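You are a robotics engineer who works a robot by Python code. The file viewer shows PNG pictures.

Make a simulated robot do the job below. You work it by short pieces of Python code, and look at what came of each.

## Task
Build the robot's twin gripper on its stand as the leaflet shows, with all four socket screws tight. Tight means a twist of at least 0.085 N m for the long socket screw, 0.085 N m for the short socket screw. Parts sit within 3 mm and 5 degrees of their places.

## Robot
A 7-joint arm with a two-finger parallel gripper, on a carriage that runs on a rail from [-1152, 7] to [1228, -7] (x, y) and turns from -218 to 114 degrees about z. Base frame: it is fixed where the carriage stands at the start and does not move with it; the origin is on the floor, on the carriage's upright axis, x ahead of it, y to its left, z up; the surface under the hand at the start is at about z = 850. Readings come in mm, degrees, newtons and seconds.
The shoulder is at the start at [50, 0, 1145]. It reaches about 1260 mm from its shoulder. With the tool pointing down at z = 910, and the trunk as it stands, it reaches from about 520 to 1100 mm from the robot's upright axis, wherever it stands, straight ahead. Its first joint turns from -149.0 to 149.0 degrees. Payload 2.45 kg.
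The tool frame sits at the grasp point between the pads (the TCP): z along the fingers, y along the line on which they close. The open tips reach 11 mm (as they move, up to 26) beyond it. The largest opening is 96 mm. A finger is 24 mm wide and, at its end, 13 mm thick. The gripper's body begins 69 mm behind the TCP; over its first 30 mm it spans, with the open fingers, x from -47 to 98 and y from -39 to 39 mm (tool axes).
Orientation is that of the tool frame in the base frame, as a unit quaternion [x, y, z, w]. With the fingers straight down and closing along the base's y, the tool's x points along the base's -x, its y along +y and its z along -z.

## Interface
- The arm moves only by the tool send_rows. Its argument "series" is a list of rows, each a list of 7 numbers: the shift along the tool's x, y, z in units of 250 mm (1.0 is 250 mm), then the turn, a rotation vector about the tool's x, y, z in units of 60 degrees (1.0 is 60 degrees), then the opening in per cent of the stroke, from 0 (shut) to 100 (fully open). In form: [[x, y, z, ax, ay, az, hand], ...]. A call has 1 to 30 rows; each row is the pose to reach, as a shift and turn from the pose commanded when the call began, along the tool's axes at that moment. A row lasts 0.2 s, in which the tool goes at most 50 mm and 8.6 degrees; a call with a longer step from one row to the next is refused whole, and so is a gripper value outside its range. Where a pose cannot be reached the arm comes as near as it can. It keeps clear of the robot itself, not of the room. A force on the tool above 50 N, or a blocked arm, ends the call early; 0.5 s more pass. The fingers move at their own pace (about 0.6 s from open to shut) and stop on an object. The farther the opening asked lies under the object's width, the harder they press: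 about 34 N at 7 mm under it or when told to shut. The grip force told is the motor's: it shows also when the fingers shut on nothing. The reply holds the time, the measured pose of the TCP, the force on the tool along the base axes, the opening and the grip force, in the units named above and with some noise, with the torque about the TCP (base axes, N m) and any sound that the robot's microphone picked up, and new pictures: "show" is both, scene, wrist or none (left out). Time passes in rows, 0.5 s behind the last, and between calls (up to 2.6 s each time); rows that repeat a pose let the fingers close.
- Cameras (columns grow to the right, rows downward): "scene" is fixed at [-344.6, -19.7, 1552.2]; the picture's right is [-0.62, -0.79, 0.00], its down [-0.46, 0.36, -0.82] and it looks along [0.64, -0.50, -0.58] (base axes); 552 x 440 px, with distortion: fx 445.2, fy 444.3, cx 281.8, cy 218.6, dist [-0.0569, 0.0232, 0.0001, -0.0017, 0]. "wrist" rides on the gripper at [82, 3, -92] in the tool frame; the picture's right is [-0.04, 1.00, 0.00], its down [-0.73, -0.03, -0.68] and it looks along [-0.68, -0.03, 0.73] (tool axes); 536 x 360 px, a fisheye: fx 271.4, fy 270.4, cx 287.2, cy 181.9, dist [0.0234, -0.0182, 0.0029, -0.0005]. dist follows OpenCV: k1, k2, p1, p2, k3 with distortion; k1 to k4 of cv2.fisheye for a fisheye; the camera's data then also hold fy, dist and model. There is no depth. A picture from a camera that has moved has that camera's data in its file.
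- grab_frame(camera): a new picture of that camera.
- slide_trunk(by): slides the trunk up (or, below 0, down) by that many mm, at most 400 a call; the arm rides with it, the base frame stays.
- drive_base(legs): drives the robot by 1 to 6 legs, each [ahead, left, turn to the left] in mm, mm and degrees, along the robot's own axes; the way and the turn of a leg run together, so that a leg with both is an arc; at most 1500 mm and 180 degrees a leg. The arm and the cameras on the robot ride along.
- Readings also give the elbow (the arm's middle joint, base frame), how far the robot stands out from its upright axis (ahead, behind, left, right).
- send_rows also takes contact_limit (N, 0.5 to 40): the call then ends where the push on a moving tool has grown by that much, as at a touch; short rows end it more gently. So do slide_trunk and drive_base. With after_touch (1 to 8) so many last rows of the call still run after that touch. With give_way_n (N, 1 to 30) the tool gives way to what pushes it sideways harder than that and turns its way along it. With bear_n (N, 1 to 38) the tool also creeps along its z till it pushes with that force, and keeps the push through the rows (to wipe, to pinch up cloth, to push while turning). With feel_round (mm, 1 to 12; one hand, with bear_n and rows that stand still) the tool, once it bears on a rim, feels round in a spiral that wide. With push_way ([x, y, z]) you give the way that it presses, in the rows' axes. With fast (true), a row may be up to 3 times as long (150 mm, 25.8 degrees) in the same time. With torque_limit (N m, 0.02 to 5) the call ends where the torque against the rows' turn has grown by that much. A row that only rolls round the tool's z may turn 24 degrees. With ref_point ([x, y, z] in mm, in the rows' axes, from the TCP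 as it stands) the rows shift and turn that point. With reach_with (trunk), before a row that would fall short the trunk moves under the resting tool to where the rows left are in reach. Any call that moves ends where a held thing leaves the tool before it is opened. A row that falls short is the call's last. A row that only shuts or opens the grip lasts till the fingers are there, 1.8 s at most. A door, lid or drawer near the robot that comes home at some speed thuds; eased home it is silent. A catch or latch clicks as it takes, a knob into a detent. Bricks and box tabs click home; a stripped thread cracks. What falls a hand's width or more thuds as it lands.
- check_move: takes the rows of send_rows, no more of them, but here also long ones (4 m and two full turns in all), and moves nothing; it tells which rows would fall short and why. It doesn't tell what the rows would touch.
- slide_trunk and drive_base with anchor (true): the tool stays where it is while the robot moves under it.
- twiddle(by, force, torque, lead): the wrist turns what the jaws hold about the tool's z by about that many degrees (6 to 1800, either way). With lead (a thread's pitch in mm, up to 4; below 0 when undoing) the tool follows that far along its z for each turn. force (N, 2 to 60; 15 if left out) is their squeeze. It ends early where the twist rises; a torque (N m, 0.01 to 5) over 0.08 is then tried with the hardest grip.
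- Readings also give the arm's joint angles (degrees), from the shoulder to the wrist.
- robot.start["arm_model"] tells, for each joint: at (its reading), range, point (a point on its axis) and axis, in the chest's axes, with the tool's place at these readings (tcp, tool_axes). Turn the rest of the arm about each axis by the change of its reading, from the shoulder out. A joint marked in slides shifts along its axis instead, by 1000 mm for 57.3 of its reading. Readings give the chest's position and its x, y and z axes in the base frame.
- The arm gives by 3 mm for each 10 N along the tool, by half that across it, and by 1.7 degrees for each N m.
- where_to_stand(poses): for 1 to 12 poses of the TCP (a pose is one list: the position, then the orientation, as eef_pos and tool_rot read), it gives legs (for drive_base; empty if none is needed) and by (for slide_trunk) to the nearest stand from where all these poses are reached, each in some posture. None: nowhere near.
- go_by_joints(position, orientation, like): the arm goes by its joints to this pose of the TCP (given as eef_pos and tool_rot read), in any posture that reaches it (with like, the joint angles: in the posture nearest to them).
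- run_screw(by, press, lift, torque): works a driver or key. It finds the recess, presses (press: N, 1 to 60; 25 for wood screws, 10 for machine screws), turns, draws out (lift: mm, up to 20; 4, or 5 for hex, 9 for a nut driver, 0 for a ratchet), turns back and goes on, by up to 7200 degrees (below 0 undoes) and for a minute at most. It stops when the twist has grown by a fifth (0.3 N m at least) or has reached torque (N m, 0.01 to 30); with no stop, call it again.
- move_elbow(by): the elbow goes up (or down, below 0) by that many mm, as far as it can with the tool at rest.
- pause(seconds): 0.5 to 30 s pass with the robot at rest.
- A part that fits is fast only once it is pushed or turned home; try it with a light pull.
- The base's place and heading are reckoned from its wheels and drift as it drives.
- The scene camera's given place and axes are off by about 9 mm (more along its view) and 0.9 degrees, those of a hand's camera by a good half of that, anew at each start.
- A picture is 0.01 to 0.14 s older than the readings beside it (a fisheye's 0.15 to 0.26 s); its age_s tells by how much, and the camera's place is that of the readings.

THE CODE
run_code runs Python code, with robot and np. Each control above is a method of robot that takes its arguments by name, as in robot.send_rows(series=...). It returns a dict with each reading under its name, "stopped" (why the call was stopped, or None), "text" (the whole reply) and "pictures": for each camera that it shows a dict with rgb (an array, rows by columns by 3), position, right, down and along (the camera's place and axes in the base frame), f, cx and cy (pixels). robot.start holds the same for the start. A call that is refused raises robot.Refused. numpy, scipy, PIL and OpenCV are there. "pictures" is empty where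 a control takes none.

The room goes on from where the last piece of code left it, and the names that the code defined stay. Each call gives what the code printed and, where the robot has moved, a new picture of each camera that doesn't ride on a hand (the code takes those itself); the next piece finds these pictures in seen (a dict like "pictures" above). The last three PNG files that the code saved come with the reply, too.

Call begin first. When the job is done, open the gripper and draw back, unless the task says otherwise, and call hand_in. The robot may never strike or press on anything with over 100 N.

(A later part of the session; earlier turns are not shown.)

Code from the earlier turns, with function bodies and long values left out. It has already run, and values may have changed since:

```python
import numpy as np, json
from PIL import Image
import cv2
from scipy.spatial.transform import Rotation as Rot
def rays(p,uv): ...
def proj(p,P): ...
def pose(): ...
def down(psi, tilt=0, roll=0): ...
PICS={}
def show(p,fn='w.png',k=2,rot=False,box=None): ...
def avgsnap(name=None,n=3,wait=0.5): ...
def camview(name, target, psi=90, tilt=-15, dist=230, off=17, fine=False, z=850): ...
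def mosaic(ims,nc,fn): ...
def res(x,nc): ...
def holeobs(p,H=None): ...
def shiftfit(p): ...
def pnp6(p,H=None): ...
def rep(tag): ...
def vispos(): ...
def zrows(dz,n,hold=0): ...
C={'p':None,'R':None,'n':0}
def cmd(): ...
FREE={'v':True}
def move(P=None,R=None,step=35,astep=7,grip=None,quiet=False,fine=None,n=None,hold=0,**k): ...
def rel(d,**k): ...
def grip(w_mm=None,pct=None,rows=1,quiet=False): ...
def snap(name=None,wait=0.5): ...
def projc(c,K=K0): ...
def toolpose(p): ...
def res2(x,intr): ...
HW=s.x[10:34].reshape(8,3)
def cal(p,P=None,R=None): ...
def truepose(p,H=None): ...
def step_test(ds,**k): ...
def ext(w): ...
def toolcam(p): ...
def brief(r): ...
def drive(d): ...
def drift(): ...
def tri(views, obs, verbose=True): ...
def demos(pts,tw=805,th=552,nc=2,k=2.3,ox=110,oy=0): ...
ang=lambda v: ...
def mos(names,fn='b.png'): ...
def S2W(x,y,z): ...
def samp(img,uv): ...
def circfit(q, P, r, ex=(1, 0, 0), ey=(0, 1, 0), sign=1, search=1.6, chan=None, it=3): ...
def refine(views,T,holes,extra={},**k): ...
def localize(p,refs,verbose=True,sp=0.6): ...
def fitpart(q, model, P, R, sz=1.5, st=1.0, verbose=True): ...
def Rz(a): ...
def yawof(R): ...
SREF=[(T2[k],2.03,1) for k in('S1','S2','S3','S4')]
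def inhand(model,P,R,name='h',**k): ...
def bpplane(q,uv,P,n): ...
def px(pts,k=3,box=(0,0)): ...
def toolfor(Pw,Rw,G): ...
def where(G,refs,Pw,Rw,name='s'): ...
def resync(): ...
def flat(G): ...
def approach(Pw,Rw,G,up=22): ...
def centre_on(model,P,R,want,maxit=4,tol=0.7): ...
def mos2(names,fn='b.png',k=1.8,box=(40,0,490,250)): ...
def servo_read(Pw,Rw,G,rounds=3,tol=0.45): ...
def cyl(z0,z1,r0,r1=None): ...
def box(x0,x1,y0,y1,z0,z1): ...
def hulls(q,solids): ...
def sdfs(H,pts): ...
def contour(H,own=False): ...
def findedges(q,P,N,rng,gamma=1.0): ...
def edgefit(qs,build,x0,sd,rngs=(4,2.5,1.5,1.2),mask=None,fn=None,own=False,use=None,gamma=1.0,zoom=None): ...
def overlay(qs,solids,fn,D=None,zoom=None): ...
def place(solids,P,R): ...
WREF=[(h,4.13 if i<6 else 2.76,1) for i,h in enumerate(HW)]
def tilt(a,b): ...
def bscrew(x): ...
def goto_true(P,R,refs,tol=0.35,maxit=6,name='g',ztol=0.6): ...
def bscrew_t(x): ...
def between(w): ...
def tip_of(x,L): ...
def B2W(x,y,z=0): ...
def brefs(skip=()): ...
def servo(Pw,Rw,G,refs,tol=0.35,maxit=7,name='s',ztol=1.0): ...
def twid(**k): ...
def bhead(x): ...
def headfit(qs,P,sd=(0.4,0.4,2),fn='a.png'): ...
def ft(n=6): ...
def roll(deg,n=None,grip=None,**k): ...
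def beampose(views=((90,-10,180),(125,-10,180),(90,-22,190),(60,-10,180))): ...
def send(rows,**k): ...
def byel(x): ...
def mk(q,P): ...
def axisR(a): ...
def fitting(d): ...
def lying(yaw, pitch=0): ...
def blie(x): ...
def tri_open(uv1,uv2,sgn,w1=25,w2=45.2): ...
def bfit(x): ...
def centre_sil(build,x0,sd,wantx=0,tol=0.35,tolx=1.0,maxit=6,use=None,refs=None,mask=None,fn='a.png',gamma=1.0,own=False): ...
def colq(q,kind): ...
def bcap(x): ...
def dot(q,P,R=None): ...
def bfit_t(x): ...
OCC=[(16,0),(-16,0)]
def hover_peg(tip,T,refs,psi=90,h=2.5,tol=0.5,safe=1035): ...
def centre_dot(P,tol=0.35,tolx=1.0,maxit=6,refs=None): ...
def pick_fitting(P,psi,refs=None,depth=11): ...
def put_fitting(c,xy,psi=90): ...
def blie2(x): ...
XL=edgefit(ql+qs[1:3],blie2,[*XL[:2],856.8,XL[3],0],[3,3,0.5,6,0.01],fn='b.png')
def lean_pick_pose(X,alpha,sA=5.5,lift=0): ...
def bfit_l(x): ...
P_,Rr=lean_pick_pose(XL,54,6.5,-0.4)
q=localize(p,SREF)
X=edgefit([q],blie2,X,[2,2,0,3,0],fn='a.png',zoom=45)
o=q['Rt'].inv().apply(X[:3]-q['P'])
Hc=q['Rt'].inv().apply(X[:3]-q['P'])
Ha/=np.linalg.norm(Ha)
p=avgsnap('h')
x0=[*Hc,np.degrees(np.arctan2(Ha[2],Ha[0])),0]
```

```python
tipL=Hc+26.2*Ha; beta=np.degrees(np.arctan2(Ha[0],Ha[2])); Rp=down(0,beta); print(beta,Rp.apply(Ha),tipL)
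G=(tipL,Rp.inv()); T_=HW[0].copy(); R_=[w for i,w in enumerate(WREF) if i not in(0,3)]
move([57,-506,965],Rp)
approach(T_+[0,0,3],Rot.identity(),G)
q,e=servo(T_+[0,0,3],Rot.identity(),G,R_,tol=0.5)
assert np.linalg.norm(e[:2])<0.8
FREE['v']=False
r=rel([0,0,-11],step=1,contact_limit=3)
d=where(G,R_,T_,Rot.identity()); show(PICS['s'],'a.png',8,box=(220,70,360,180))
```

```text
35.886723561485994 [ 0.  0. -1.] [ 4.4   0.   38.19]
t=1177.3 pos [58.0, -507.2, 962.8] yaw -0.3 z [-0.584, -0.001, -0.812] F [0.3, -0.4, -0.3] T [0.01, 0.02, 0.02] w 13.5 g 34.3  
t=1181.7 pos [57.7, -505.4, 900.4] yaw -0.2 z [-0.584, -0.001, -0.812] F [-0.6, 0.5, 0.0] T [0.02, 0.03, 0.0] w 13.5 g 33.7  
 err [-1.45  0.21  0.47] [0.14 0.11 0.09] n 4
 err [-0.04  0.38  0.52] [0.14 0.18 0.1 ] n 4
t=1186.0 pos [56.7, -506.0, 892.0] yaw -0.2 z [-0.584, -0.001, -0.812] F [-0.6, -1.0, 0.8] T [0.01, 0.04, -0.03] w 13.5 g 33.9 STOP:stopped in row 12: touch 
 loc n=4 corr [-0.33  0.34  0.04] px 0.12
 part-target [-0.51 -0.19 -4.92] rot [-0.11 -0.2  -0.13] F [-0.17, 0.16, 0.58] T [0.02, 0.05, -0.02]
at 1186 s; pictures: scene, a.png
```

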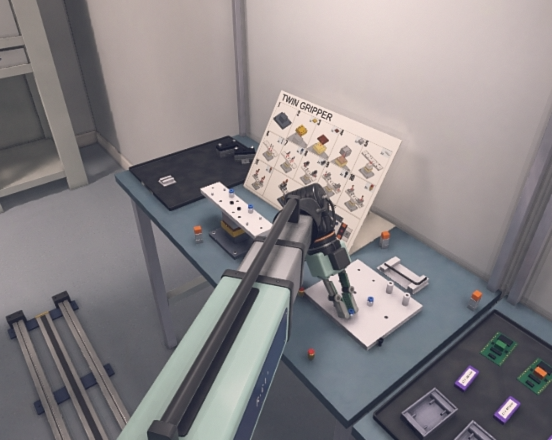

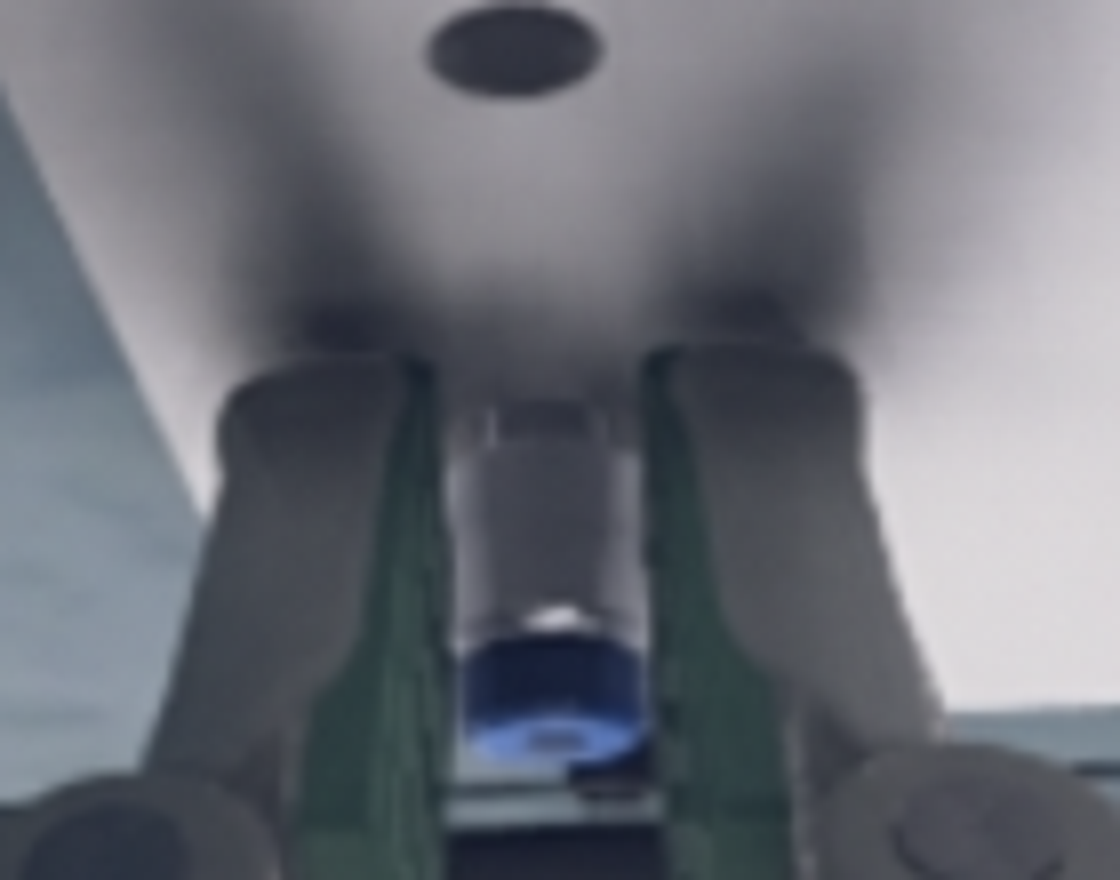

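```python
grip(24); FREE['v']=True
move(C['p']+[12,0,18],step=5,quiet=True); move(C['p']+[5,0,50],quiet=True)
WR=[w for i,w in enumerate(WREF) if i not in(0,3)]
vs=[]
for ps in (45,135):
    move([38,-535,950],down(ps),grip=100,quiet=True); vs.append(avgsnap())
qq=[localize(p,WR) for p in vs]
tops=[]
for h in (HW[0],HW[3]):
    obs={i:proj(a,dot(a,h+[0,0,18.5])[0])[0] for i,a in enumerate(qq)}
    A=np.zeros((3,3));b=np.zeros(3)
    for i,uv in obs.items():
        d=rays(qq[i],uv)[0]; M=np.eye(3)-np.outer(d,d); A+=M; b+=M@qq[i]['position']
    t=np.linalg.solve(A,b); tops.append(t); print(t,t-h)
o=pick_fitting(tops[0],90,refs=WR)
FREE['v']=False; r=rel([0,0,11],step=2,contact_limit=5); FREE['v']=True; move([90,-535,950],quiet=True)
p=avgsnap('h',n=3); qh=toolcam(p); c=dot(qh,o)[0]; print(c); overlay([qh],bfit_t([*c,0,0]),'a.png')
```

```text
t=1187.0 pos [56.8, -505.8, 892.1] yaw -0.2 z [-0.584, -0.001, -0.812] F [-0.15, -0.15, 0.91] T [0.05, 0.0, 0.0] w 23.7 g 0.6  
 loc n=5 corr [ 0.53 -0.34 -0.11] px 0.17
 loc n=6 corr [ 0.43 -0.02 -0.28] px 0.28
[  37.76 -505.93  882.26] [-0.23 -0.37 19.04]
[  37.98 -565.1   882.2 ] [ 0.41  0.29 18.96]
 dot [  37.65 -505.94  882.26] in tool [-0.1   0.56 33.56]
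t=1202.6 pos [36.5, -506.0, 897.2] yaw 90.1 z [0.001, -0.001, -1.0] F [0.2, 0.1, 0.0] T [-0.01, -0.04, -0.04] w 30.0 g 0.0  
 dot [  37.71 -505.78  882.26] in tool [ 1.05  0.53 14.49]
 dot [  37.58 -505.89  882.26] in tool [-0.11 -0.1  14.96]
t=1205.5 pos [37.5, -505.1, 897.8] yaw 90.1 z [0.001, -0.001, -1.0] F [0.2, 0.26, 0.16] T [-0.02, -0.03, -0.02] w 13.1 g 34.1  
t=1207.3 pos [37.2, -504.9, 910.6] yaw 90.1 z [0.001, -0.001, -1.0] F [0.9, 1.3, 0.7] T [0.03, -0.01, 0.01] w 13.1 g 33.7  
[ 0.09  0.33 14.96]
at 1209 s; pictures: scene, a.png
```

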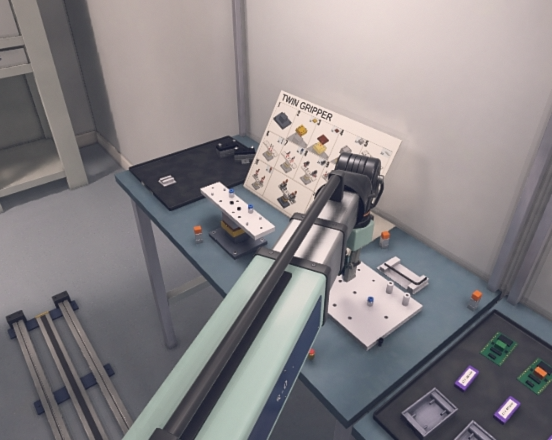

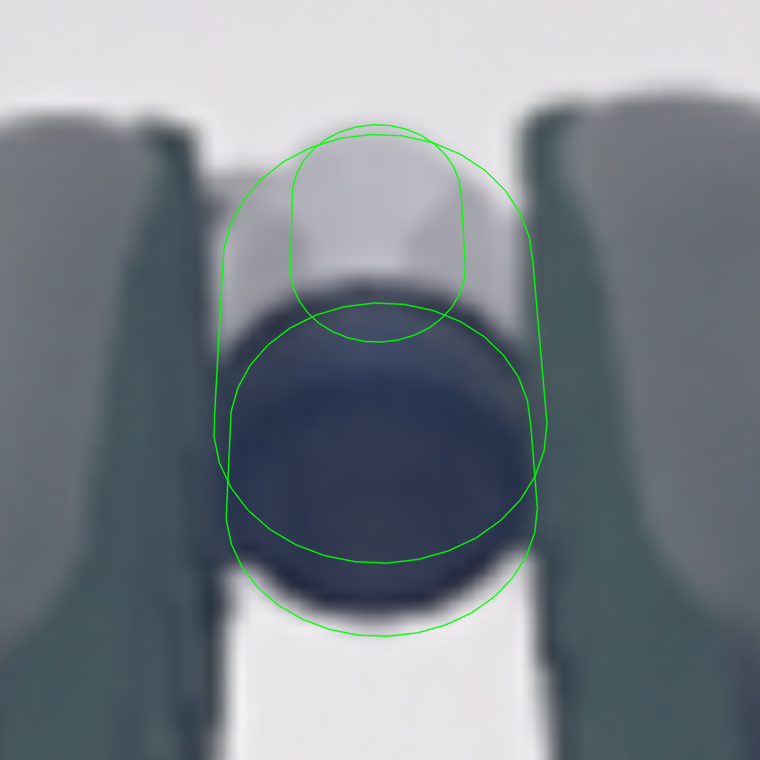

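```python
c=np.array([-0.05,0,14.96+0.4])
r,d,G,R_,T_=put_fitting(c,(1,1))
```

```text
t=1215.9 pos [447.0, -462.5, 999.2] yaw 89.5 z [0.003, -0.0, -1.0] F [-0.3, 0.2, 0.1] T [0.01, -0.02, -0.01] w 13.1 g 34.0  
 err [ 0.11 -0.06 -0.92] [-0.01  0.08  0.36] n 4
!! ['heard: snap']
t=1220.0 pos [447.4, -461.6, 987.4] yaw 89.5 z [0.003, -0.0, -1.0] F [-0.3, 1.9, 0.0] T [-0.01, 0.01, -0.04] w 13.1 g 33.3 STOP:stopped in row 15: touch ['heard: snap']
 loc n=4 corr [-0.93  0.32  0.06] px 0.22
 part-target [-0.1  -0.1  -7.84] rot [ 0.05 -0.09 -0.37] F [0.03, -0.59, 0.52] T [-0.01, 0.0, -0.01]
at 1221 s; pictures: scene, a.png
```

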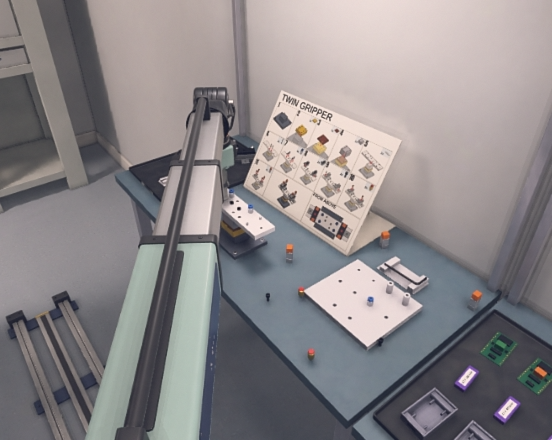

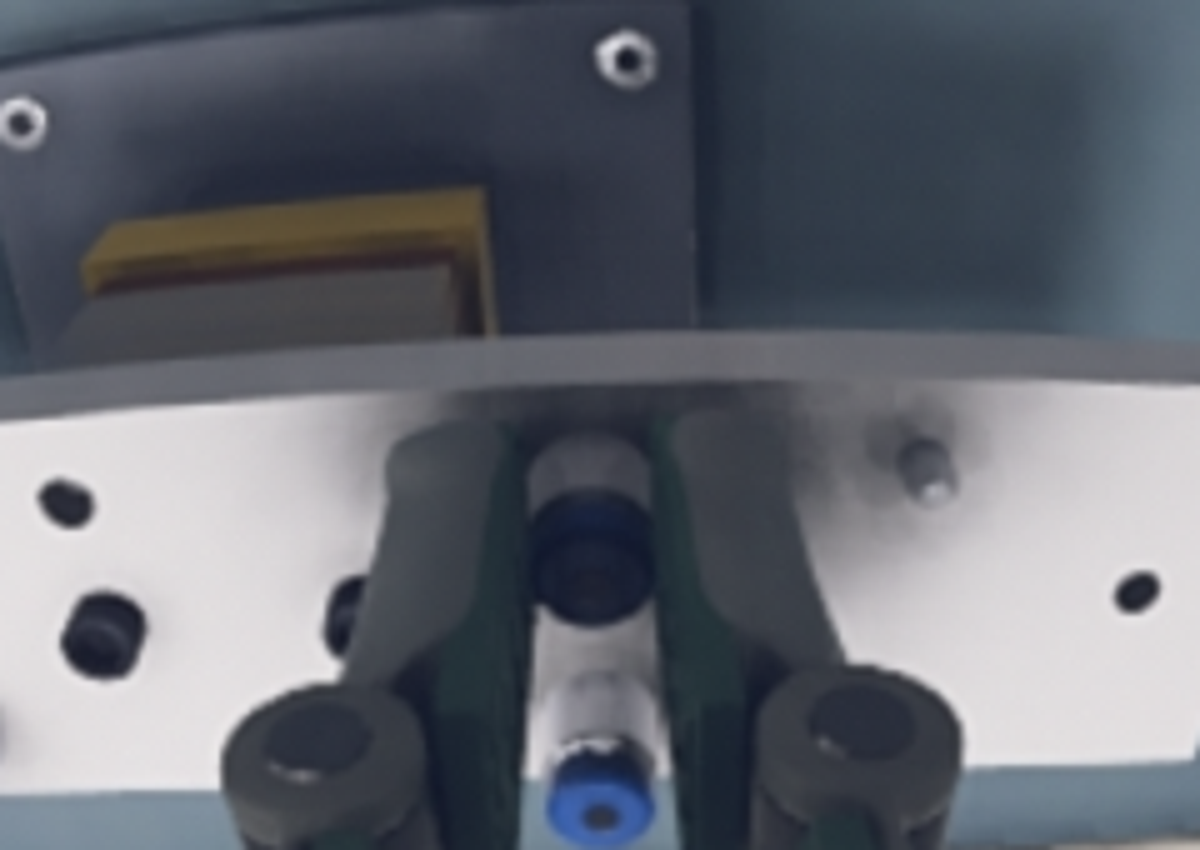

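```python
grip(22); FREE['v']=True; rel([0,0,18],step=5,quiet=True); rel([0,0,30],quiet=True); OCC.append((42,16))
move([100,-550,1030],down(90),quiet=True)
WR=[w for i,w in enumerate(WREF) if i!=3]
o=pick_fitting(tops[1],90,refs=WR)
FREE['v']=False; r=rel([0,0,11],step=2,contact_limit=5); FREE['v']=True; move([90,-535,950],quiet=True)
p=avgsnap('h',n=3); qh=toolcam(p); print(dot(qh,o)); overlay([qh],bfit_t([o[0],0,o[2],0,0]),'b.png')
r,d,G,R_,T_=put_fitting([o[0],0,o[2]+0.4],(-1,1))
```

```text
t=1221.2 pos [447.4, -461.6, 987.4] yaw 89.5 z [-0.004, 0.007, -1.0] F [-0.1, 0.18, 0.14] T [0.0, 0.0, 0.01] w 22.0 g 0.0  
 dot [  37.89 -564.99  882.2 ] in tool [-0.46  0.34 32.23]
t=1232.6 pos [36.3, -565.9, 898.4] yaw 90.2 z [0.001, -0.004, -1.0] F [1.1, -0.4, 0.4] T [0.03, 0.02, -0.02] w 30.0 g 0.0  
 dot [  37.9  -565.02  882.2 ] in tool [ 0.87  0.73 15.43]
 dot [  37.88 -565.05  882.2 ] in tool [-0.51 -0.48 16.28]
 dot [  37.88 -565.07  882.2 ] in tool [-0.51 -0.48 16.26]
 dot [  37.89 -565.08  882.2 ] in tool [ 0.31  0.13 16.35]
t=1237.3 pos [38.2, -565.2, 899.5] yaw 90.2 z [0.001, -0.004, -1.0] F [-0.11, -0.14, 0.09] T [0.01, 0.0, -0.02] w 13.2 g 34.0  
t=1239.0 pos [36.0, -564.8, 910.6] yaw 90.2 z [0.001, -0.004, -1.0] F [-0.7, 0.1, 0.8] T [0.04, -0.01, 0.01] w 13.2 g 34.0  
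(array([ 0.9 ,  0.37, 16.35]), np.float64(2.159313868974831), np.float64(0.08652128459785846))
t=1246.9 pos [364.8, -460.8, 998.5] yaw 90.0 z [-0.001, 0.001, -1.0] F [-1.3, 0.4, 0.5] T [0.01, 0.01, -0.02] w 13.2 g 33.7  
 err [-0.6   0.58  0.17] [-0.04 -0.18 -0.01] n 3
 err [-0.44  0.55  0.16] [-0.02 -0.13 -0.07] n 4
 err [-0.36 -0.89  0.23] [-0.1  -0.12 -0.05] n 3
 err [0.34 0.02 0.38] [-0.01 -0.1  -0.08] n 4
t=1252.4 pos [363.6, -461.0, 993.9] yaw 90.0 z [0.0, 0.003, -1.0] F [0.6, -0.9, -1.2] T [-0.05, -0.05, 0.02] w 13.2 g 33.6 STOP:stopped in row 8: touch 
 loc n=3 corr [-0.57 -0.07 -0.28] px 0.13
 part-target [ 0.37 -0.47 -2.51] rot [0.06 0.05 0.13] F [1.11, -0.92, -1.2] T [-0.02, -0.05, 0.0]
at 1253 s; pictures: scene, b.png, a.png
```

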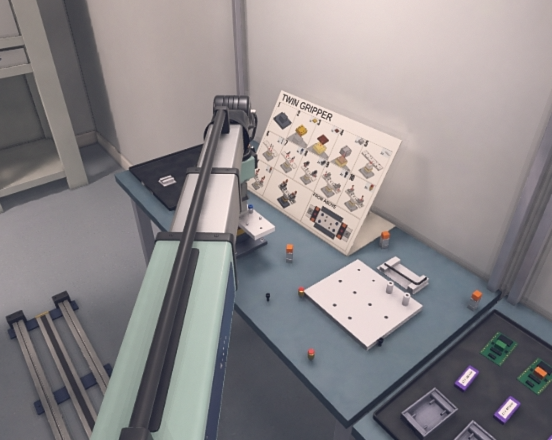

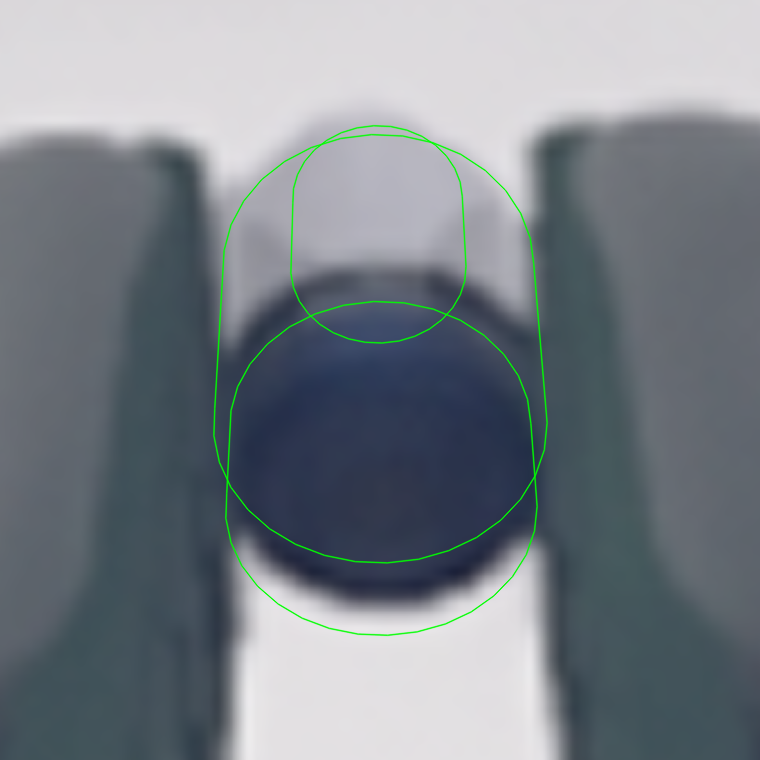

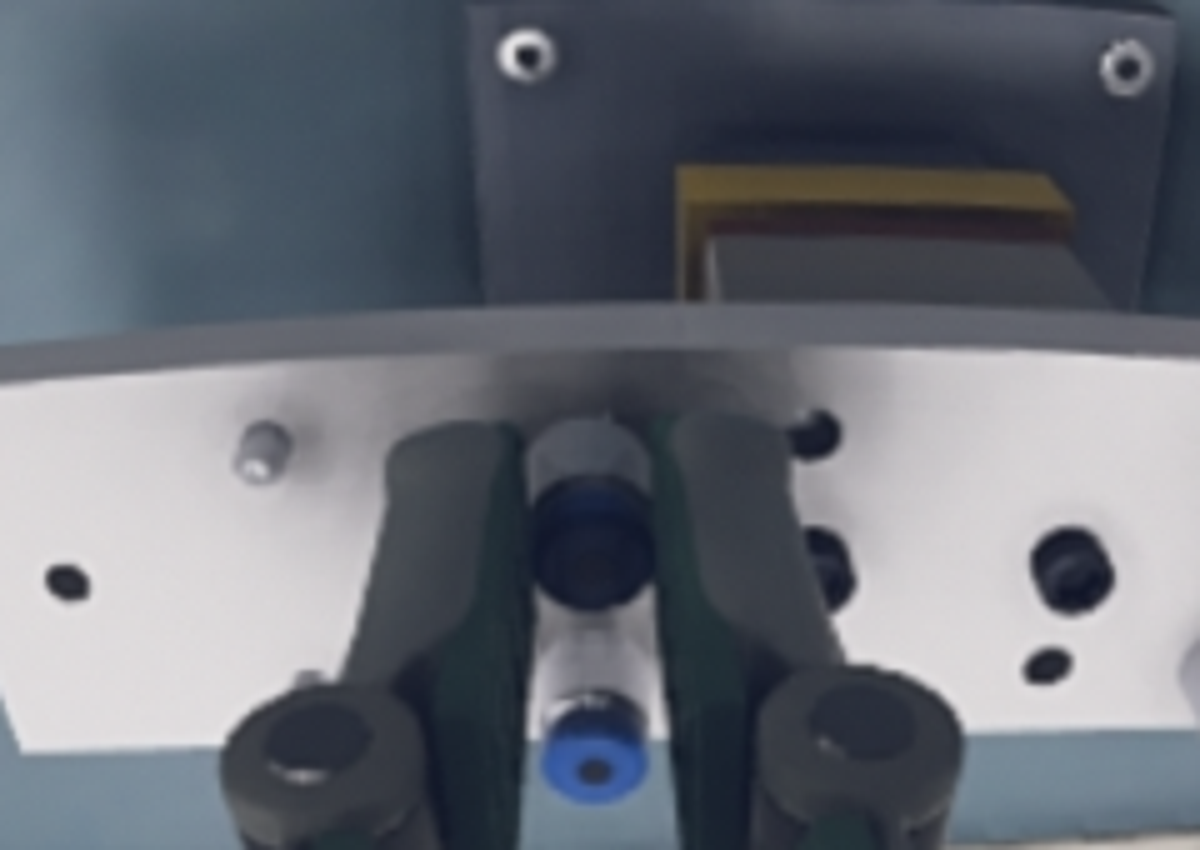

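```python
rel([0.2,-0.3,0],quiet=True)
r=rel([0,0,-8],step=0.8,contact_limit=6); d=where(G,R_,T_,Rot.identity()); show(PICS['s'],'a.png',5,box=(170,30,410,200))
```

```text
!! ['heard: snap']
t=1255.6 pos [363.6, -461.1, 988.8] yaw 90.0 z [0.001, -0.001, -1.0] F [1.0, -0.7, 3.8] T [-0.05, -0.11, 0.0] w 13.2 g 34.2  ['heard: snap']
 loc n=3 corr [ 0.02 -0.27 -0.38] px 0.21
 part-target [ 0.5  -0.84 -8.23] rot [-0.08  0.    0.53] F [0.72, -0.82, 4.66] T [-0.05, -0.09, 0.0]
at 1256 s; pictures: scene, a.png
```

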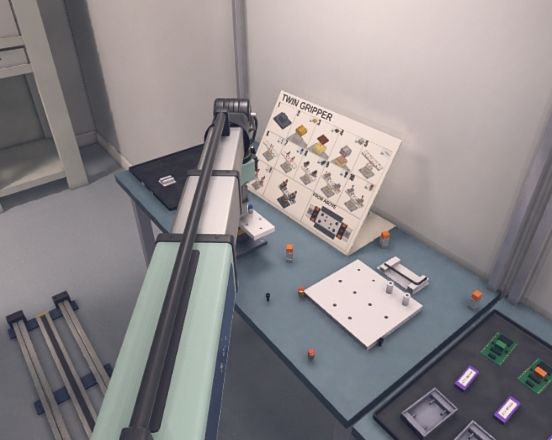

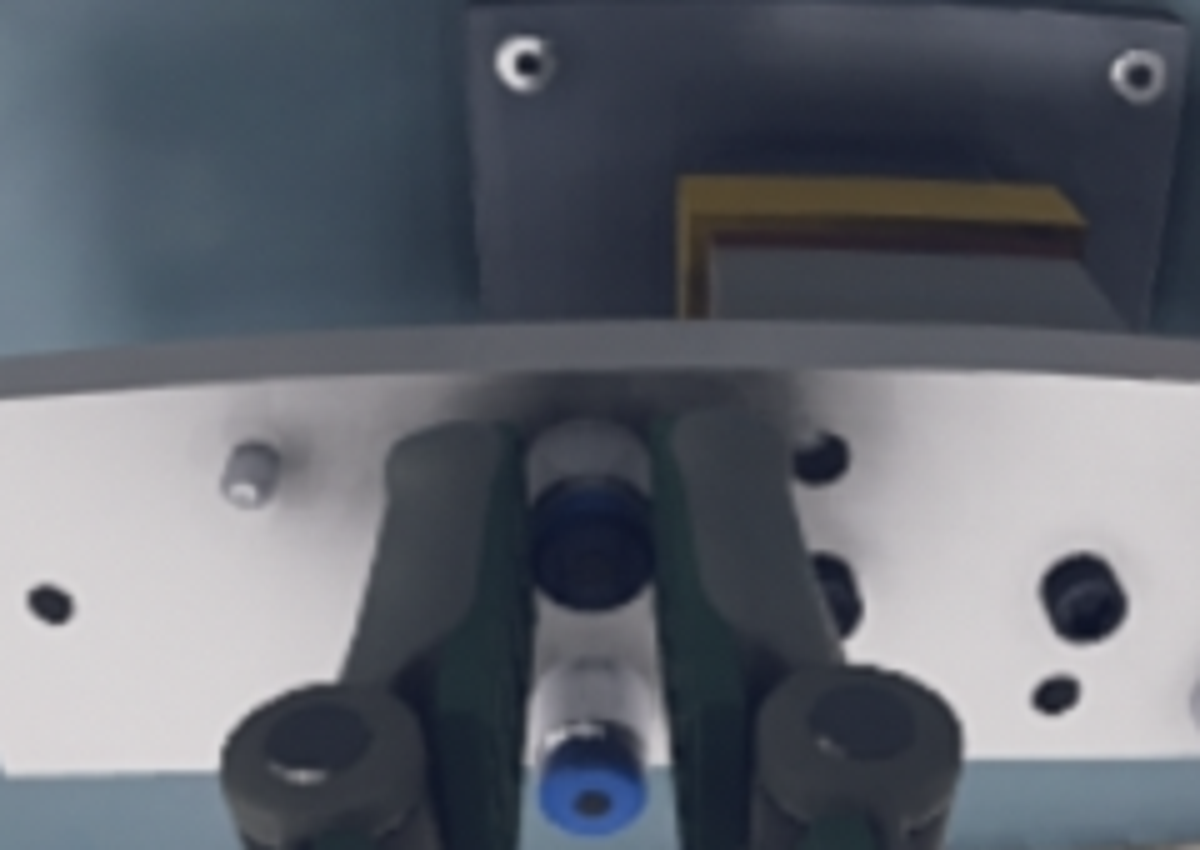

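```python
rel([0,0,1.2],quiet=True); grip(22); FREE['v']=True; rel([0,0,18],step=5,quiet=True); rel([0,0,30],quiet=True); OCC.append((-42,16))
move([215,-540,1030],down(180),grip=100*60/96,quiet=True)
for i,(ps,ti,di) in enumerate([(180,10,165),(220,15,165),(250,12,175),(140,25,180)]):
    R=down(ps,ti); a=np.radians(43-12); d=R.apply([-np.sin(a),0,np.cos(a)]); P=np.array([264,-530,875])-d*di-R.apply([82,3,-92]); 
    tips=[P+R.apply([sx*12,sy*52,z]) for sx in(-1,1) for sy in(-1,1) for z in (23,-20)]
    print(P,'tips',np.round([t for t in tips if t[0]>270]).tolist())
```

```text
t=1257.0 pos [363.9, -460.8, 986.6] yaw 90.0 z [0.003, 0.0, -1.0] F [-0.56, 0.3, 0.77] T [0.0, 0.02, 0.0] w 22.2 g 0.3  
[ 252.48 -533.    923.16] tips []
[ 253.92 -542.37  921.98] tips [[301.0, -571.0, 903.0], [292.0, -578.0, 944.0], [283.0, -586.0, 897.0], [275.0, -593.0, 938.0]]
[ 259.97 -549.83  930.05] tips [[314.0, -552.0, 910.0], [311.0, -560.0, 952.0], [306.0, -574.0, 905.0], [303.0, -583.0, 947.0]]
[ 234.47 -509.14  926.93] tips [[284.0, -483.0, 911.0]]
at 1262 s; pictures: scene
```

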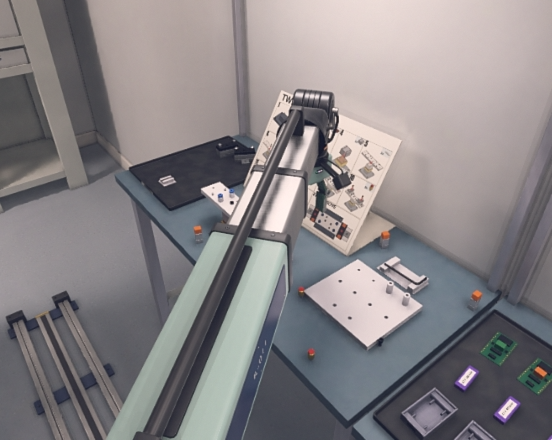

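```python
print(pose())
```

```text
(array([ 213.4, -538.6, 1030.2]), Rotation.from_matrix(array([[-1.,  0.,  0.],
                            [-0.,  1., -0.],
                            [-0., -0., -1.]])))
at 1262 s; pictures: none, as the robot has not moved
```

```python
p=robot.grab_frame(camera='scene')['pictures']['scene']; show(p,'s.png',2)
```

```text
at 1262 s; pictures: s.png
```

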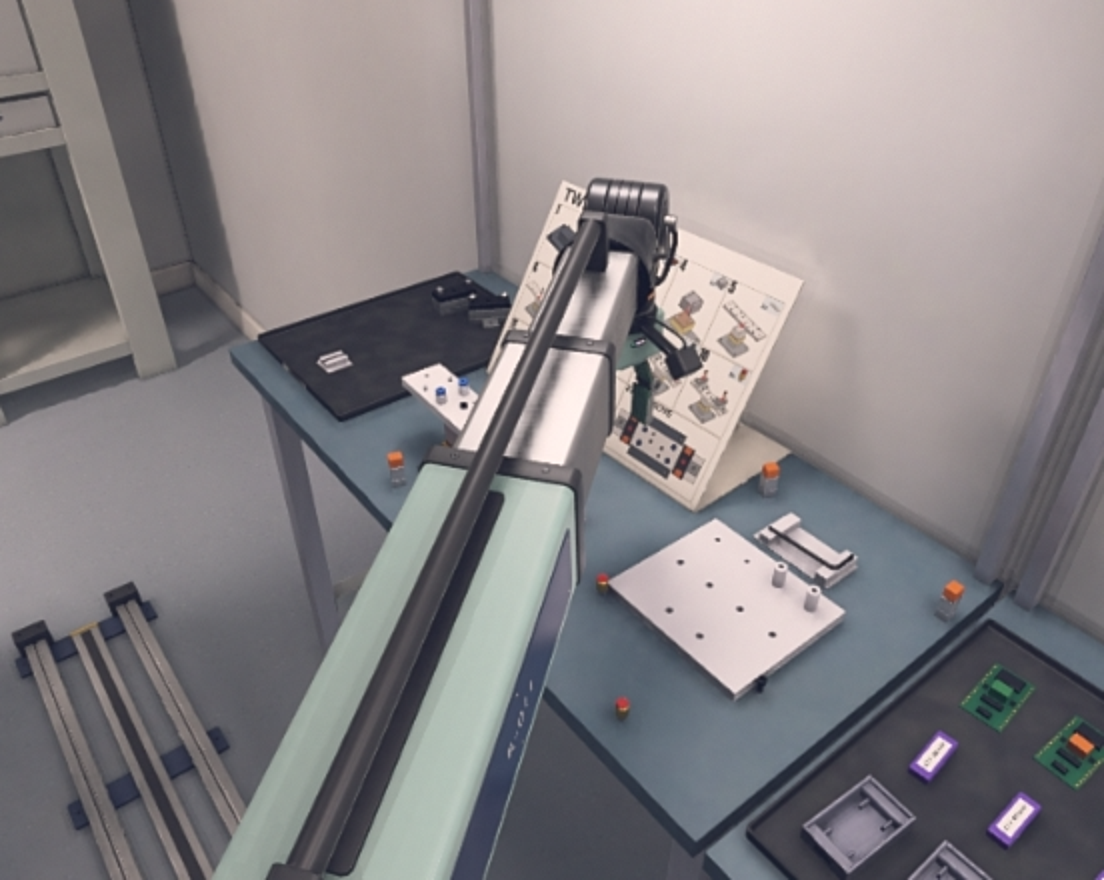

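```python
show(PICS['leaf_410_140'],'a.png',3); show(PICS['leaf_285_140'],'b.png',3); show(PICS['leaf_530_58'],'c.png',3)
```

```text
at 1262 s; pictures: a.png, b.png, c.png
```

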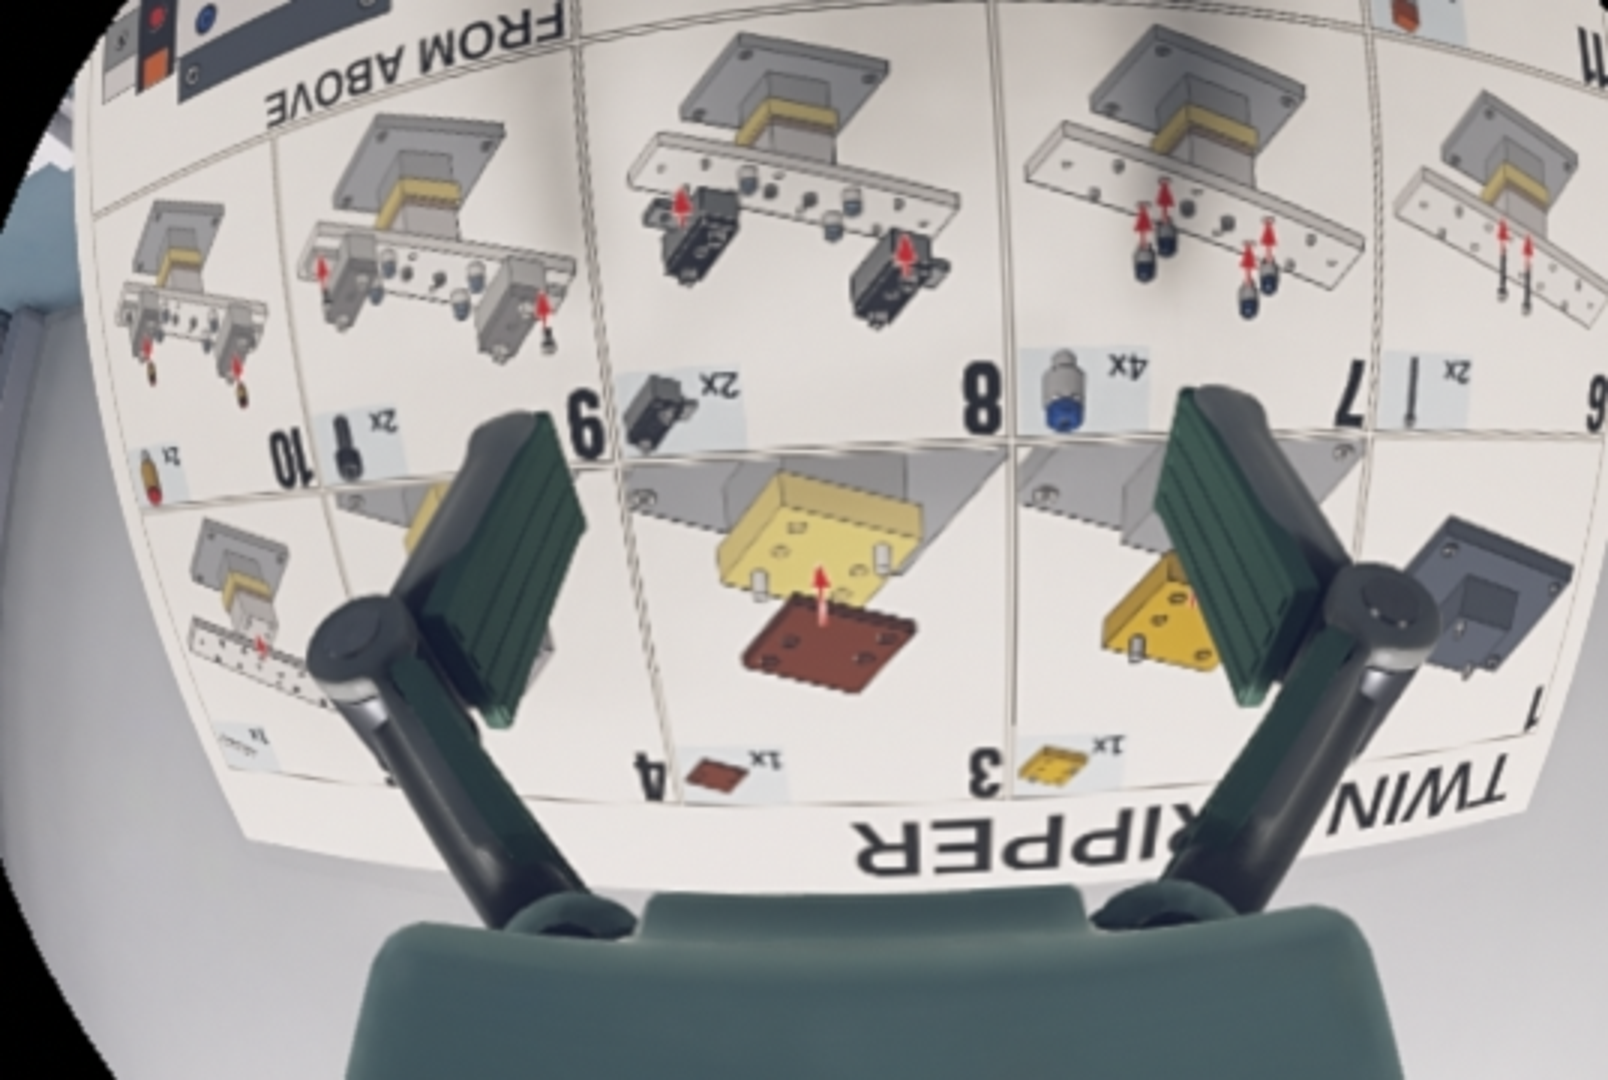

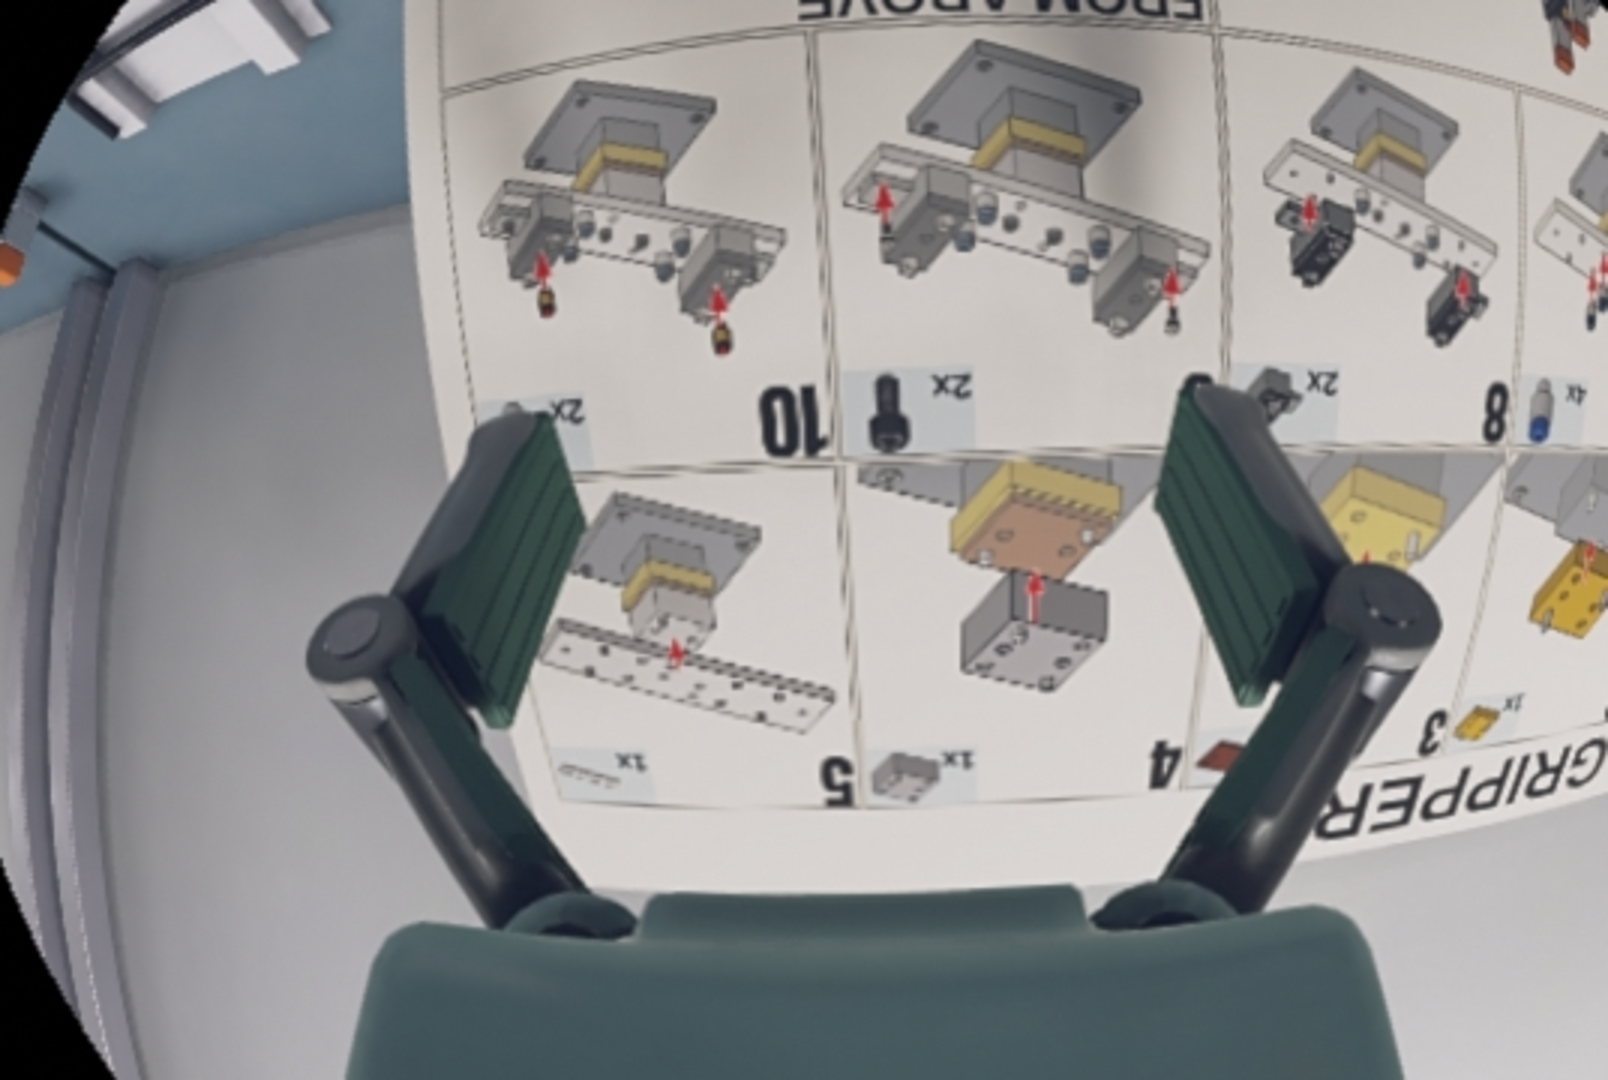

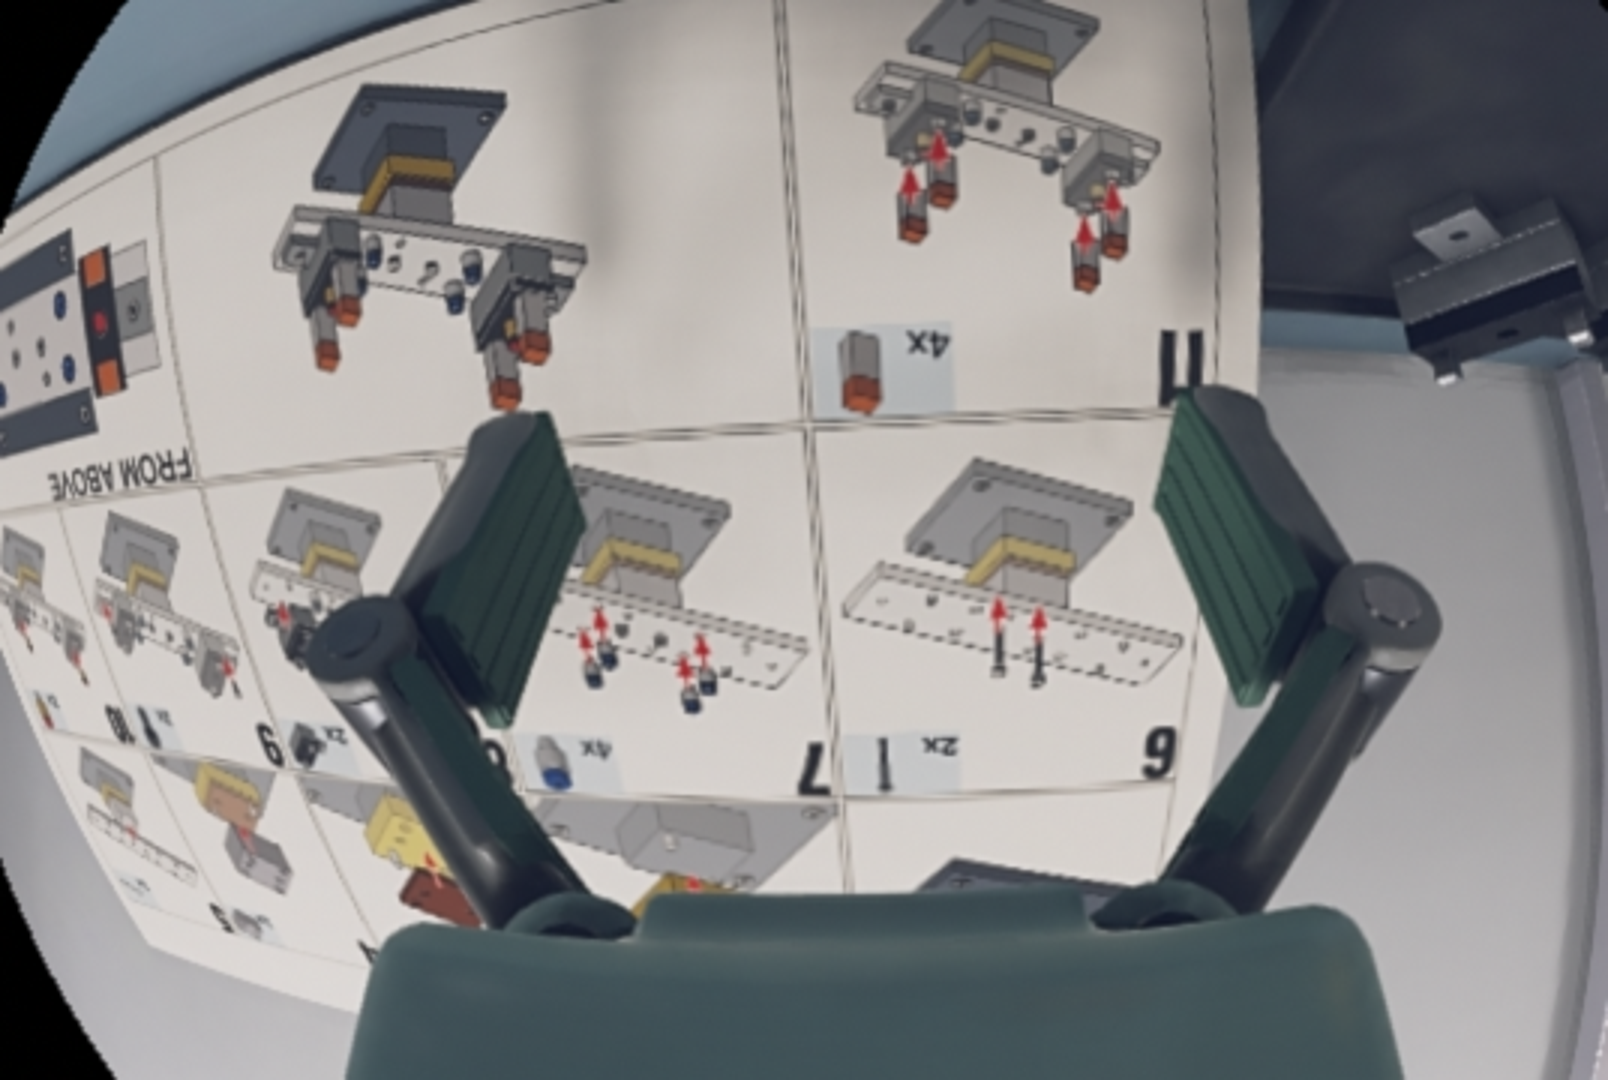

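```python
V=[]
for i,(ps,ti,di) in enumerate([(180,10,165),(220,15,165),(250,12,175),(200,-5,175)]):
    V.append(camview('or%d'%i,(264,-530,875),psi=ps,tilt=ti,dist=di,off=12))
def crops(names,P,fn='b.png',r=45,k=6,nc=2):
    T=[];O=[]
    for n in names:
        q=cal(PICS[n]); c=np.round(proj(q,np.array(P,float))[0]).astype(int); x0,y0=c[0]-r,c[1]-r; O.append((x0,y0))
        im=np.array(Image.fromarray(PICS[n]['rgb']).crop((x0,y0,x0+2*r,y0+2*r)))
        T.append(cv2.resize(im,None,fx=k,fy=k,interpolation=cv2.INTER_CUBIC))
    mosaic(T,nc,fn); CR.update(O=O,r=r,k=k,nc=nc); return O
CR={}
def decrop(pts):
    o={}; s=2*CR['r']*CR['k']
    for (x,y) in pts:
        i=int(y//s)*CR['nc']+int(x//s); o[i]=np.array([(x%s+.5)/CR['k']-.5+CR['O'][i][0],(y%s+.5)/CR['k']-.5+CR['O'][i][1]])
    return o
crops(['or0','or1','or2','or3'],(264,-530,872))
```

```text
or0 [ 251.2 -534.3  921.3]
or1 [ 255.5 -541.6  923.3]
or2 [ 259.8 -549.6  932.4]
or3 [ 261.6 -534.5  933.4]
at 1271 s; pictures: scene, b.png
```

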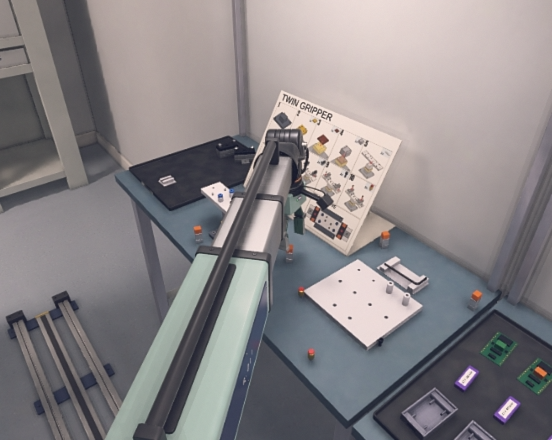

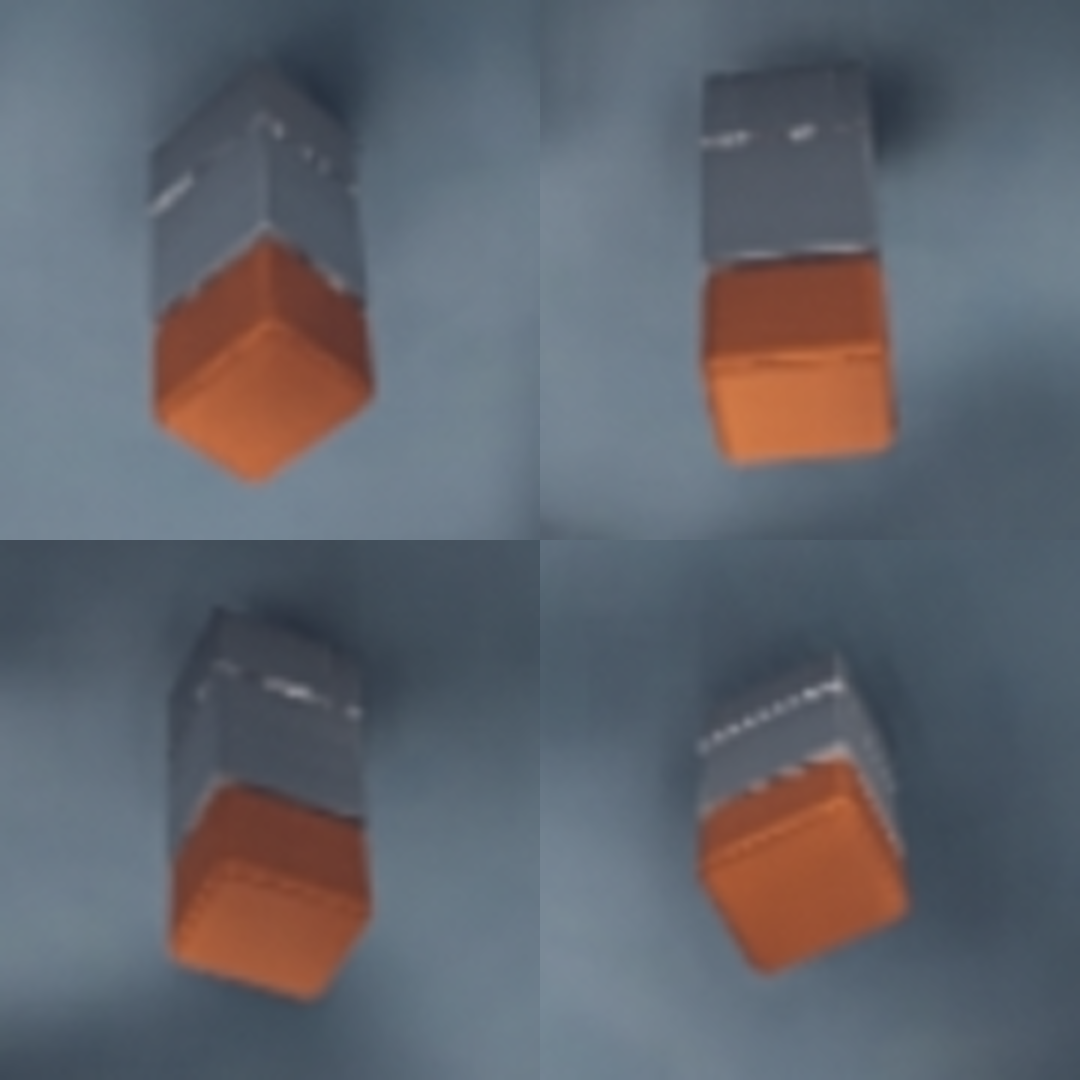

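```python
obs={'a':decrop([(270,322),(708,360),(232,865-0)])}
qs=[cal(p) for p in V]
def bfing(x):
    # x: X,Y,z0,yaw,a,b,h1,a2,b2,h2,ox,oy
    return place([box(-x[4]/2,x[4]/2,-x[5]/2,x[5]/2,0,x[6]),box(x[10]-x[7]/2,x[10]+x[7]/2,x[11]-x[8]/2,x[11]+x[8]/2,x[6],x[6]+x[9])],x[:3],Rz(x[3]))
x0=[264.1,-530.2,850,43,15,16,29,15,16,12,0,0]
t=tri(V,{'top_near':{**decrop([(270,322)]),**decrop([(708,362)]),**decrop([(168,950)])}, 'c2':{**decrop([(155,415)]),**decrop([(888,352)]),**decrop([(232,866)])}},verbose=True) if False else None
x=edgefit(qs,bfing,x0,[3,3,1,5,2,2,3,2,2,3,1,1],rngs=(5,3,2,1.2),fn='a.png'); print(np.round(x,2))
```

```text
[ 264.26 -531.49  848.12   44.57   14.14   16.47   29.11   12.72   15.89   14.72   -0.12    0.27]
at 1271 s; pictures: a.png
```

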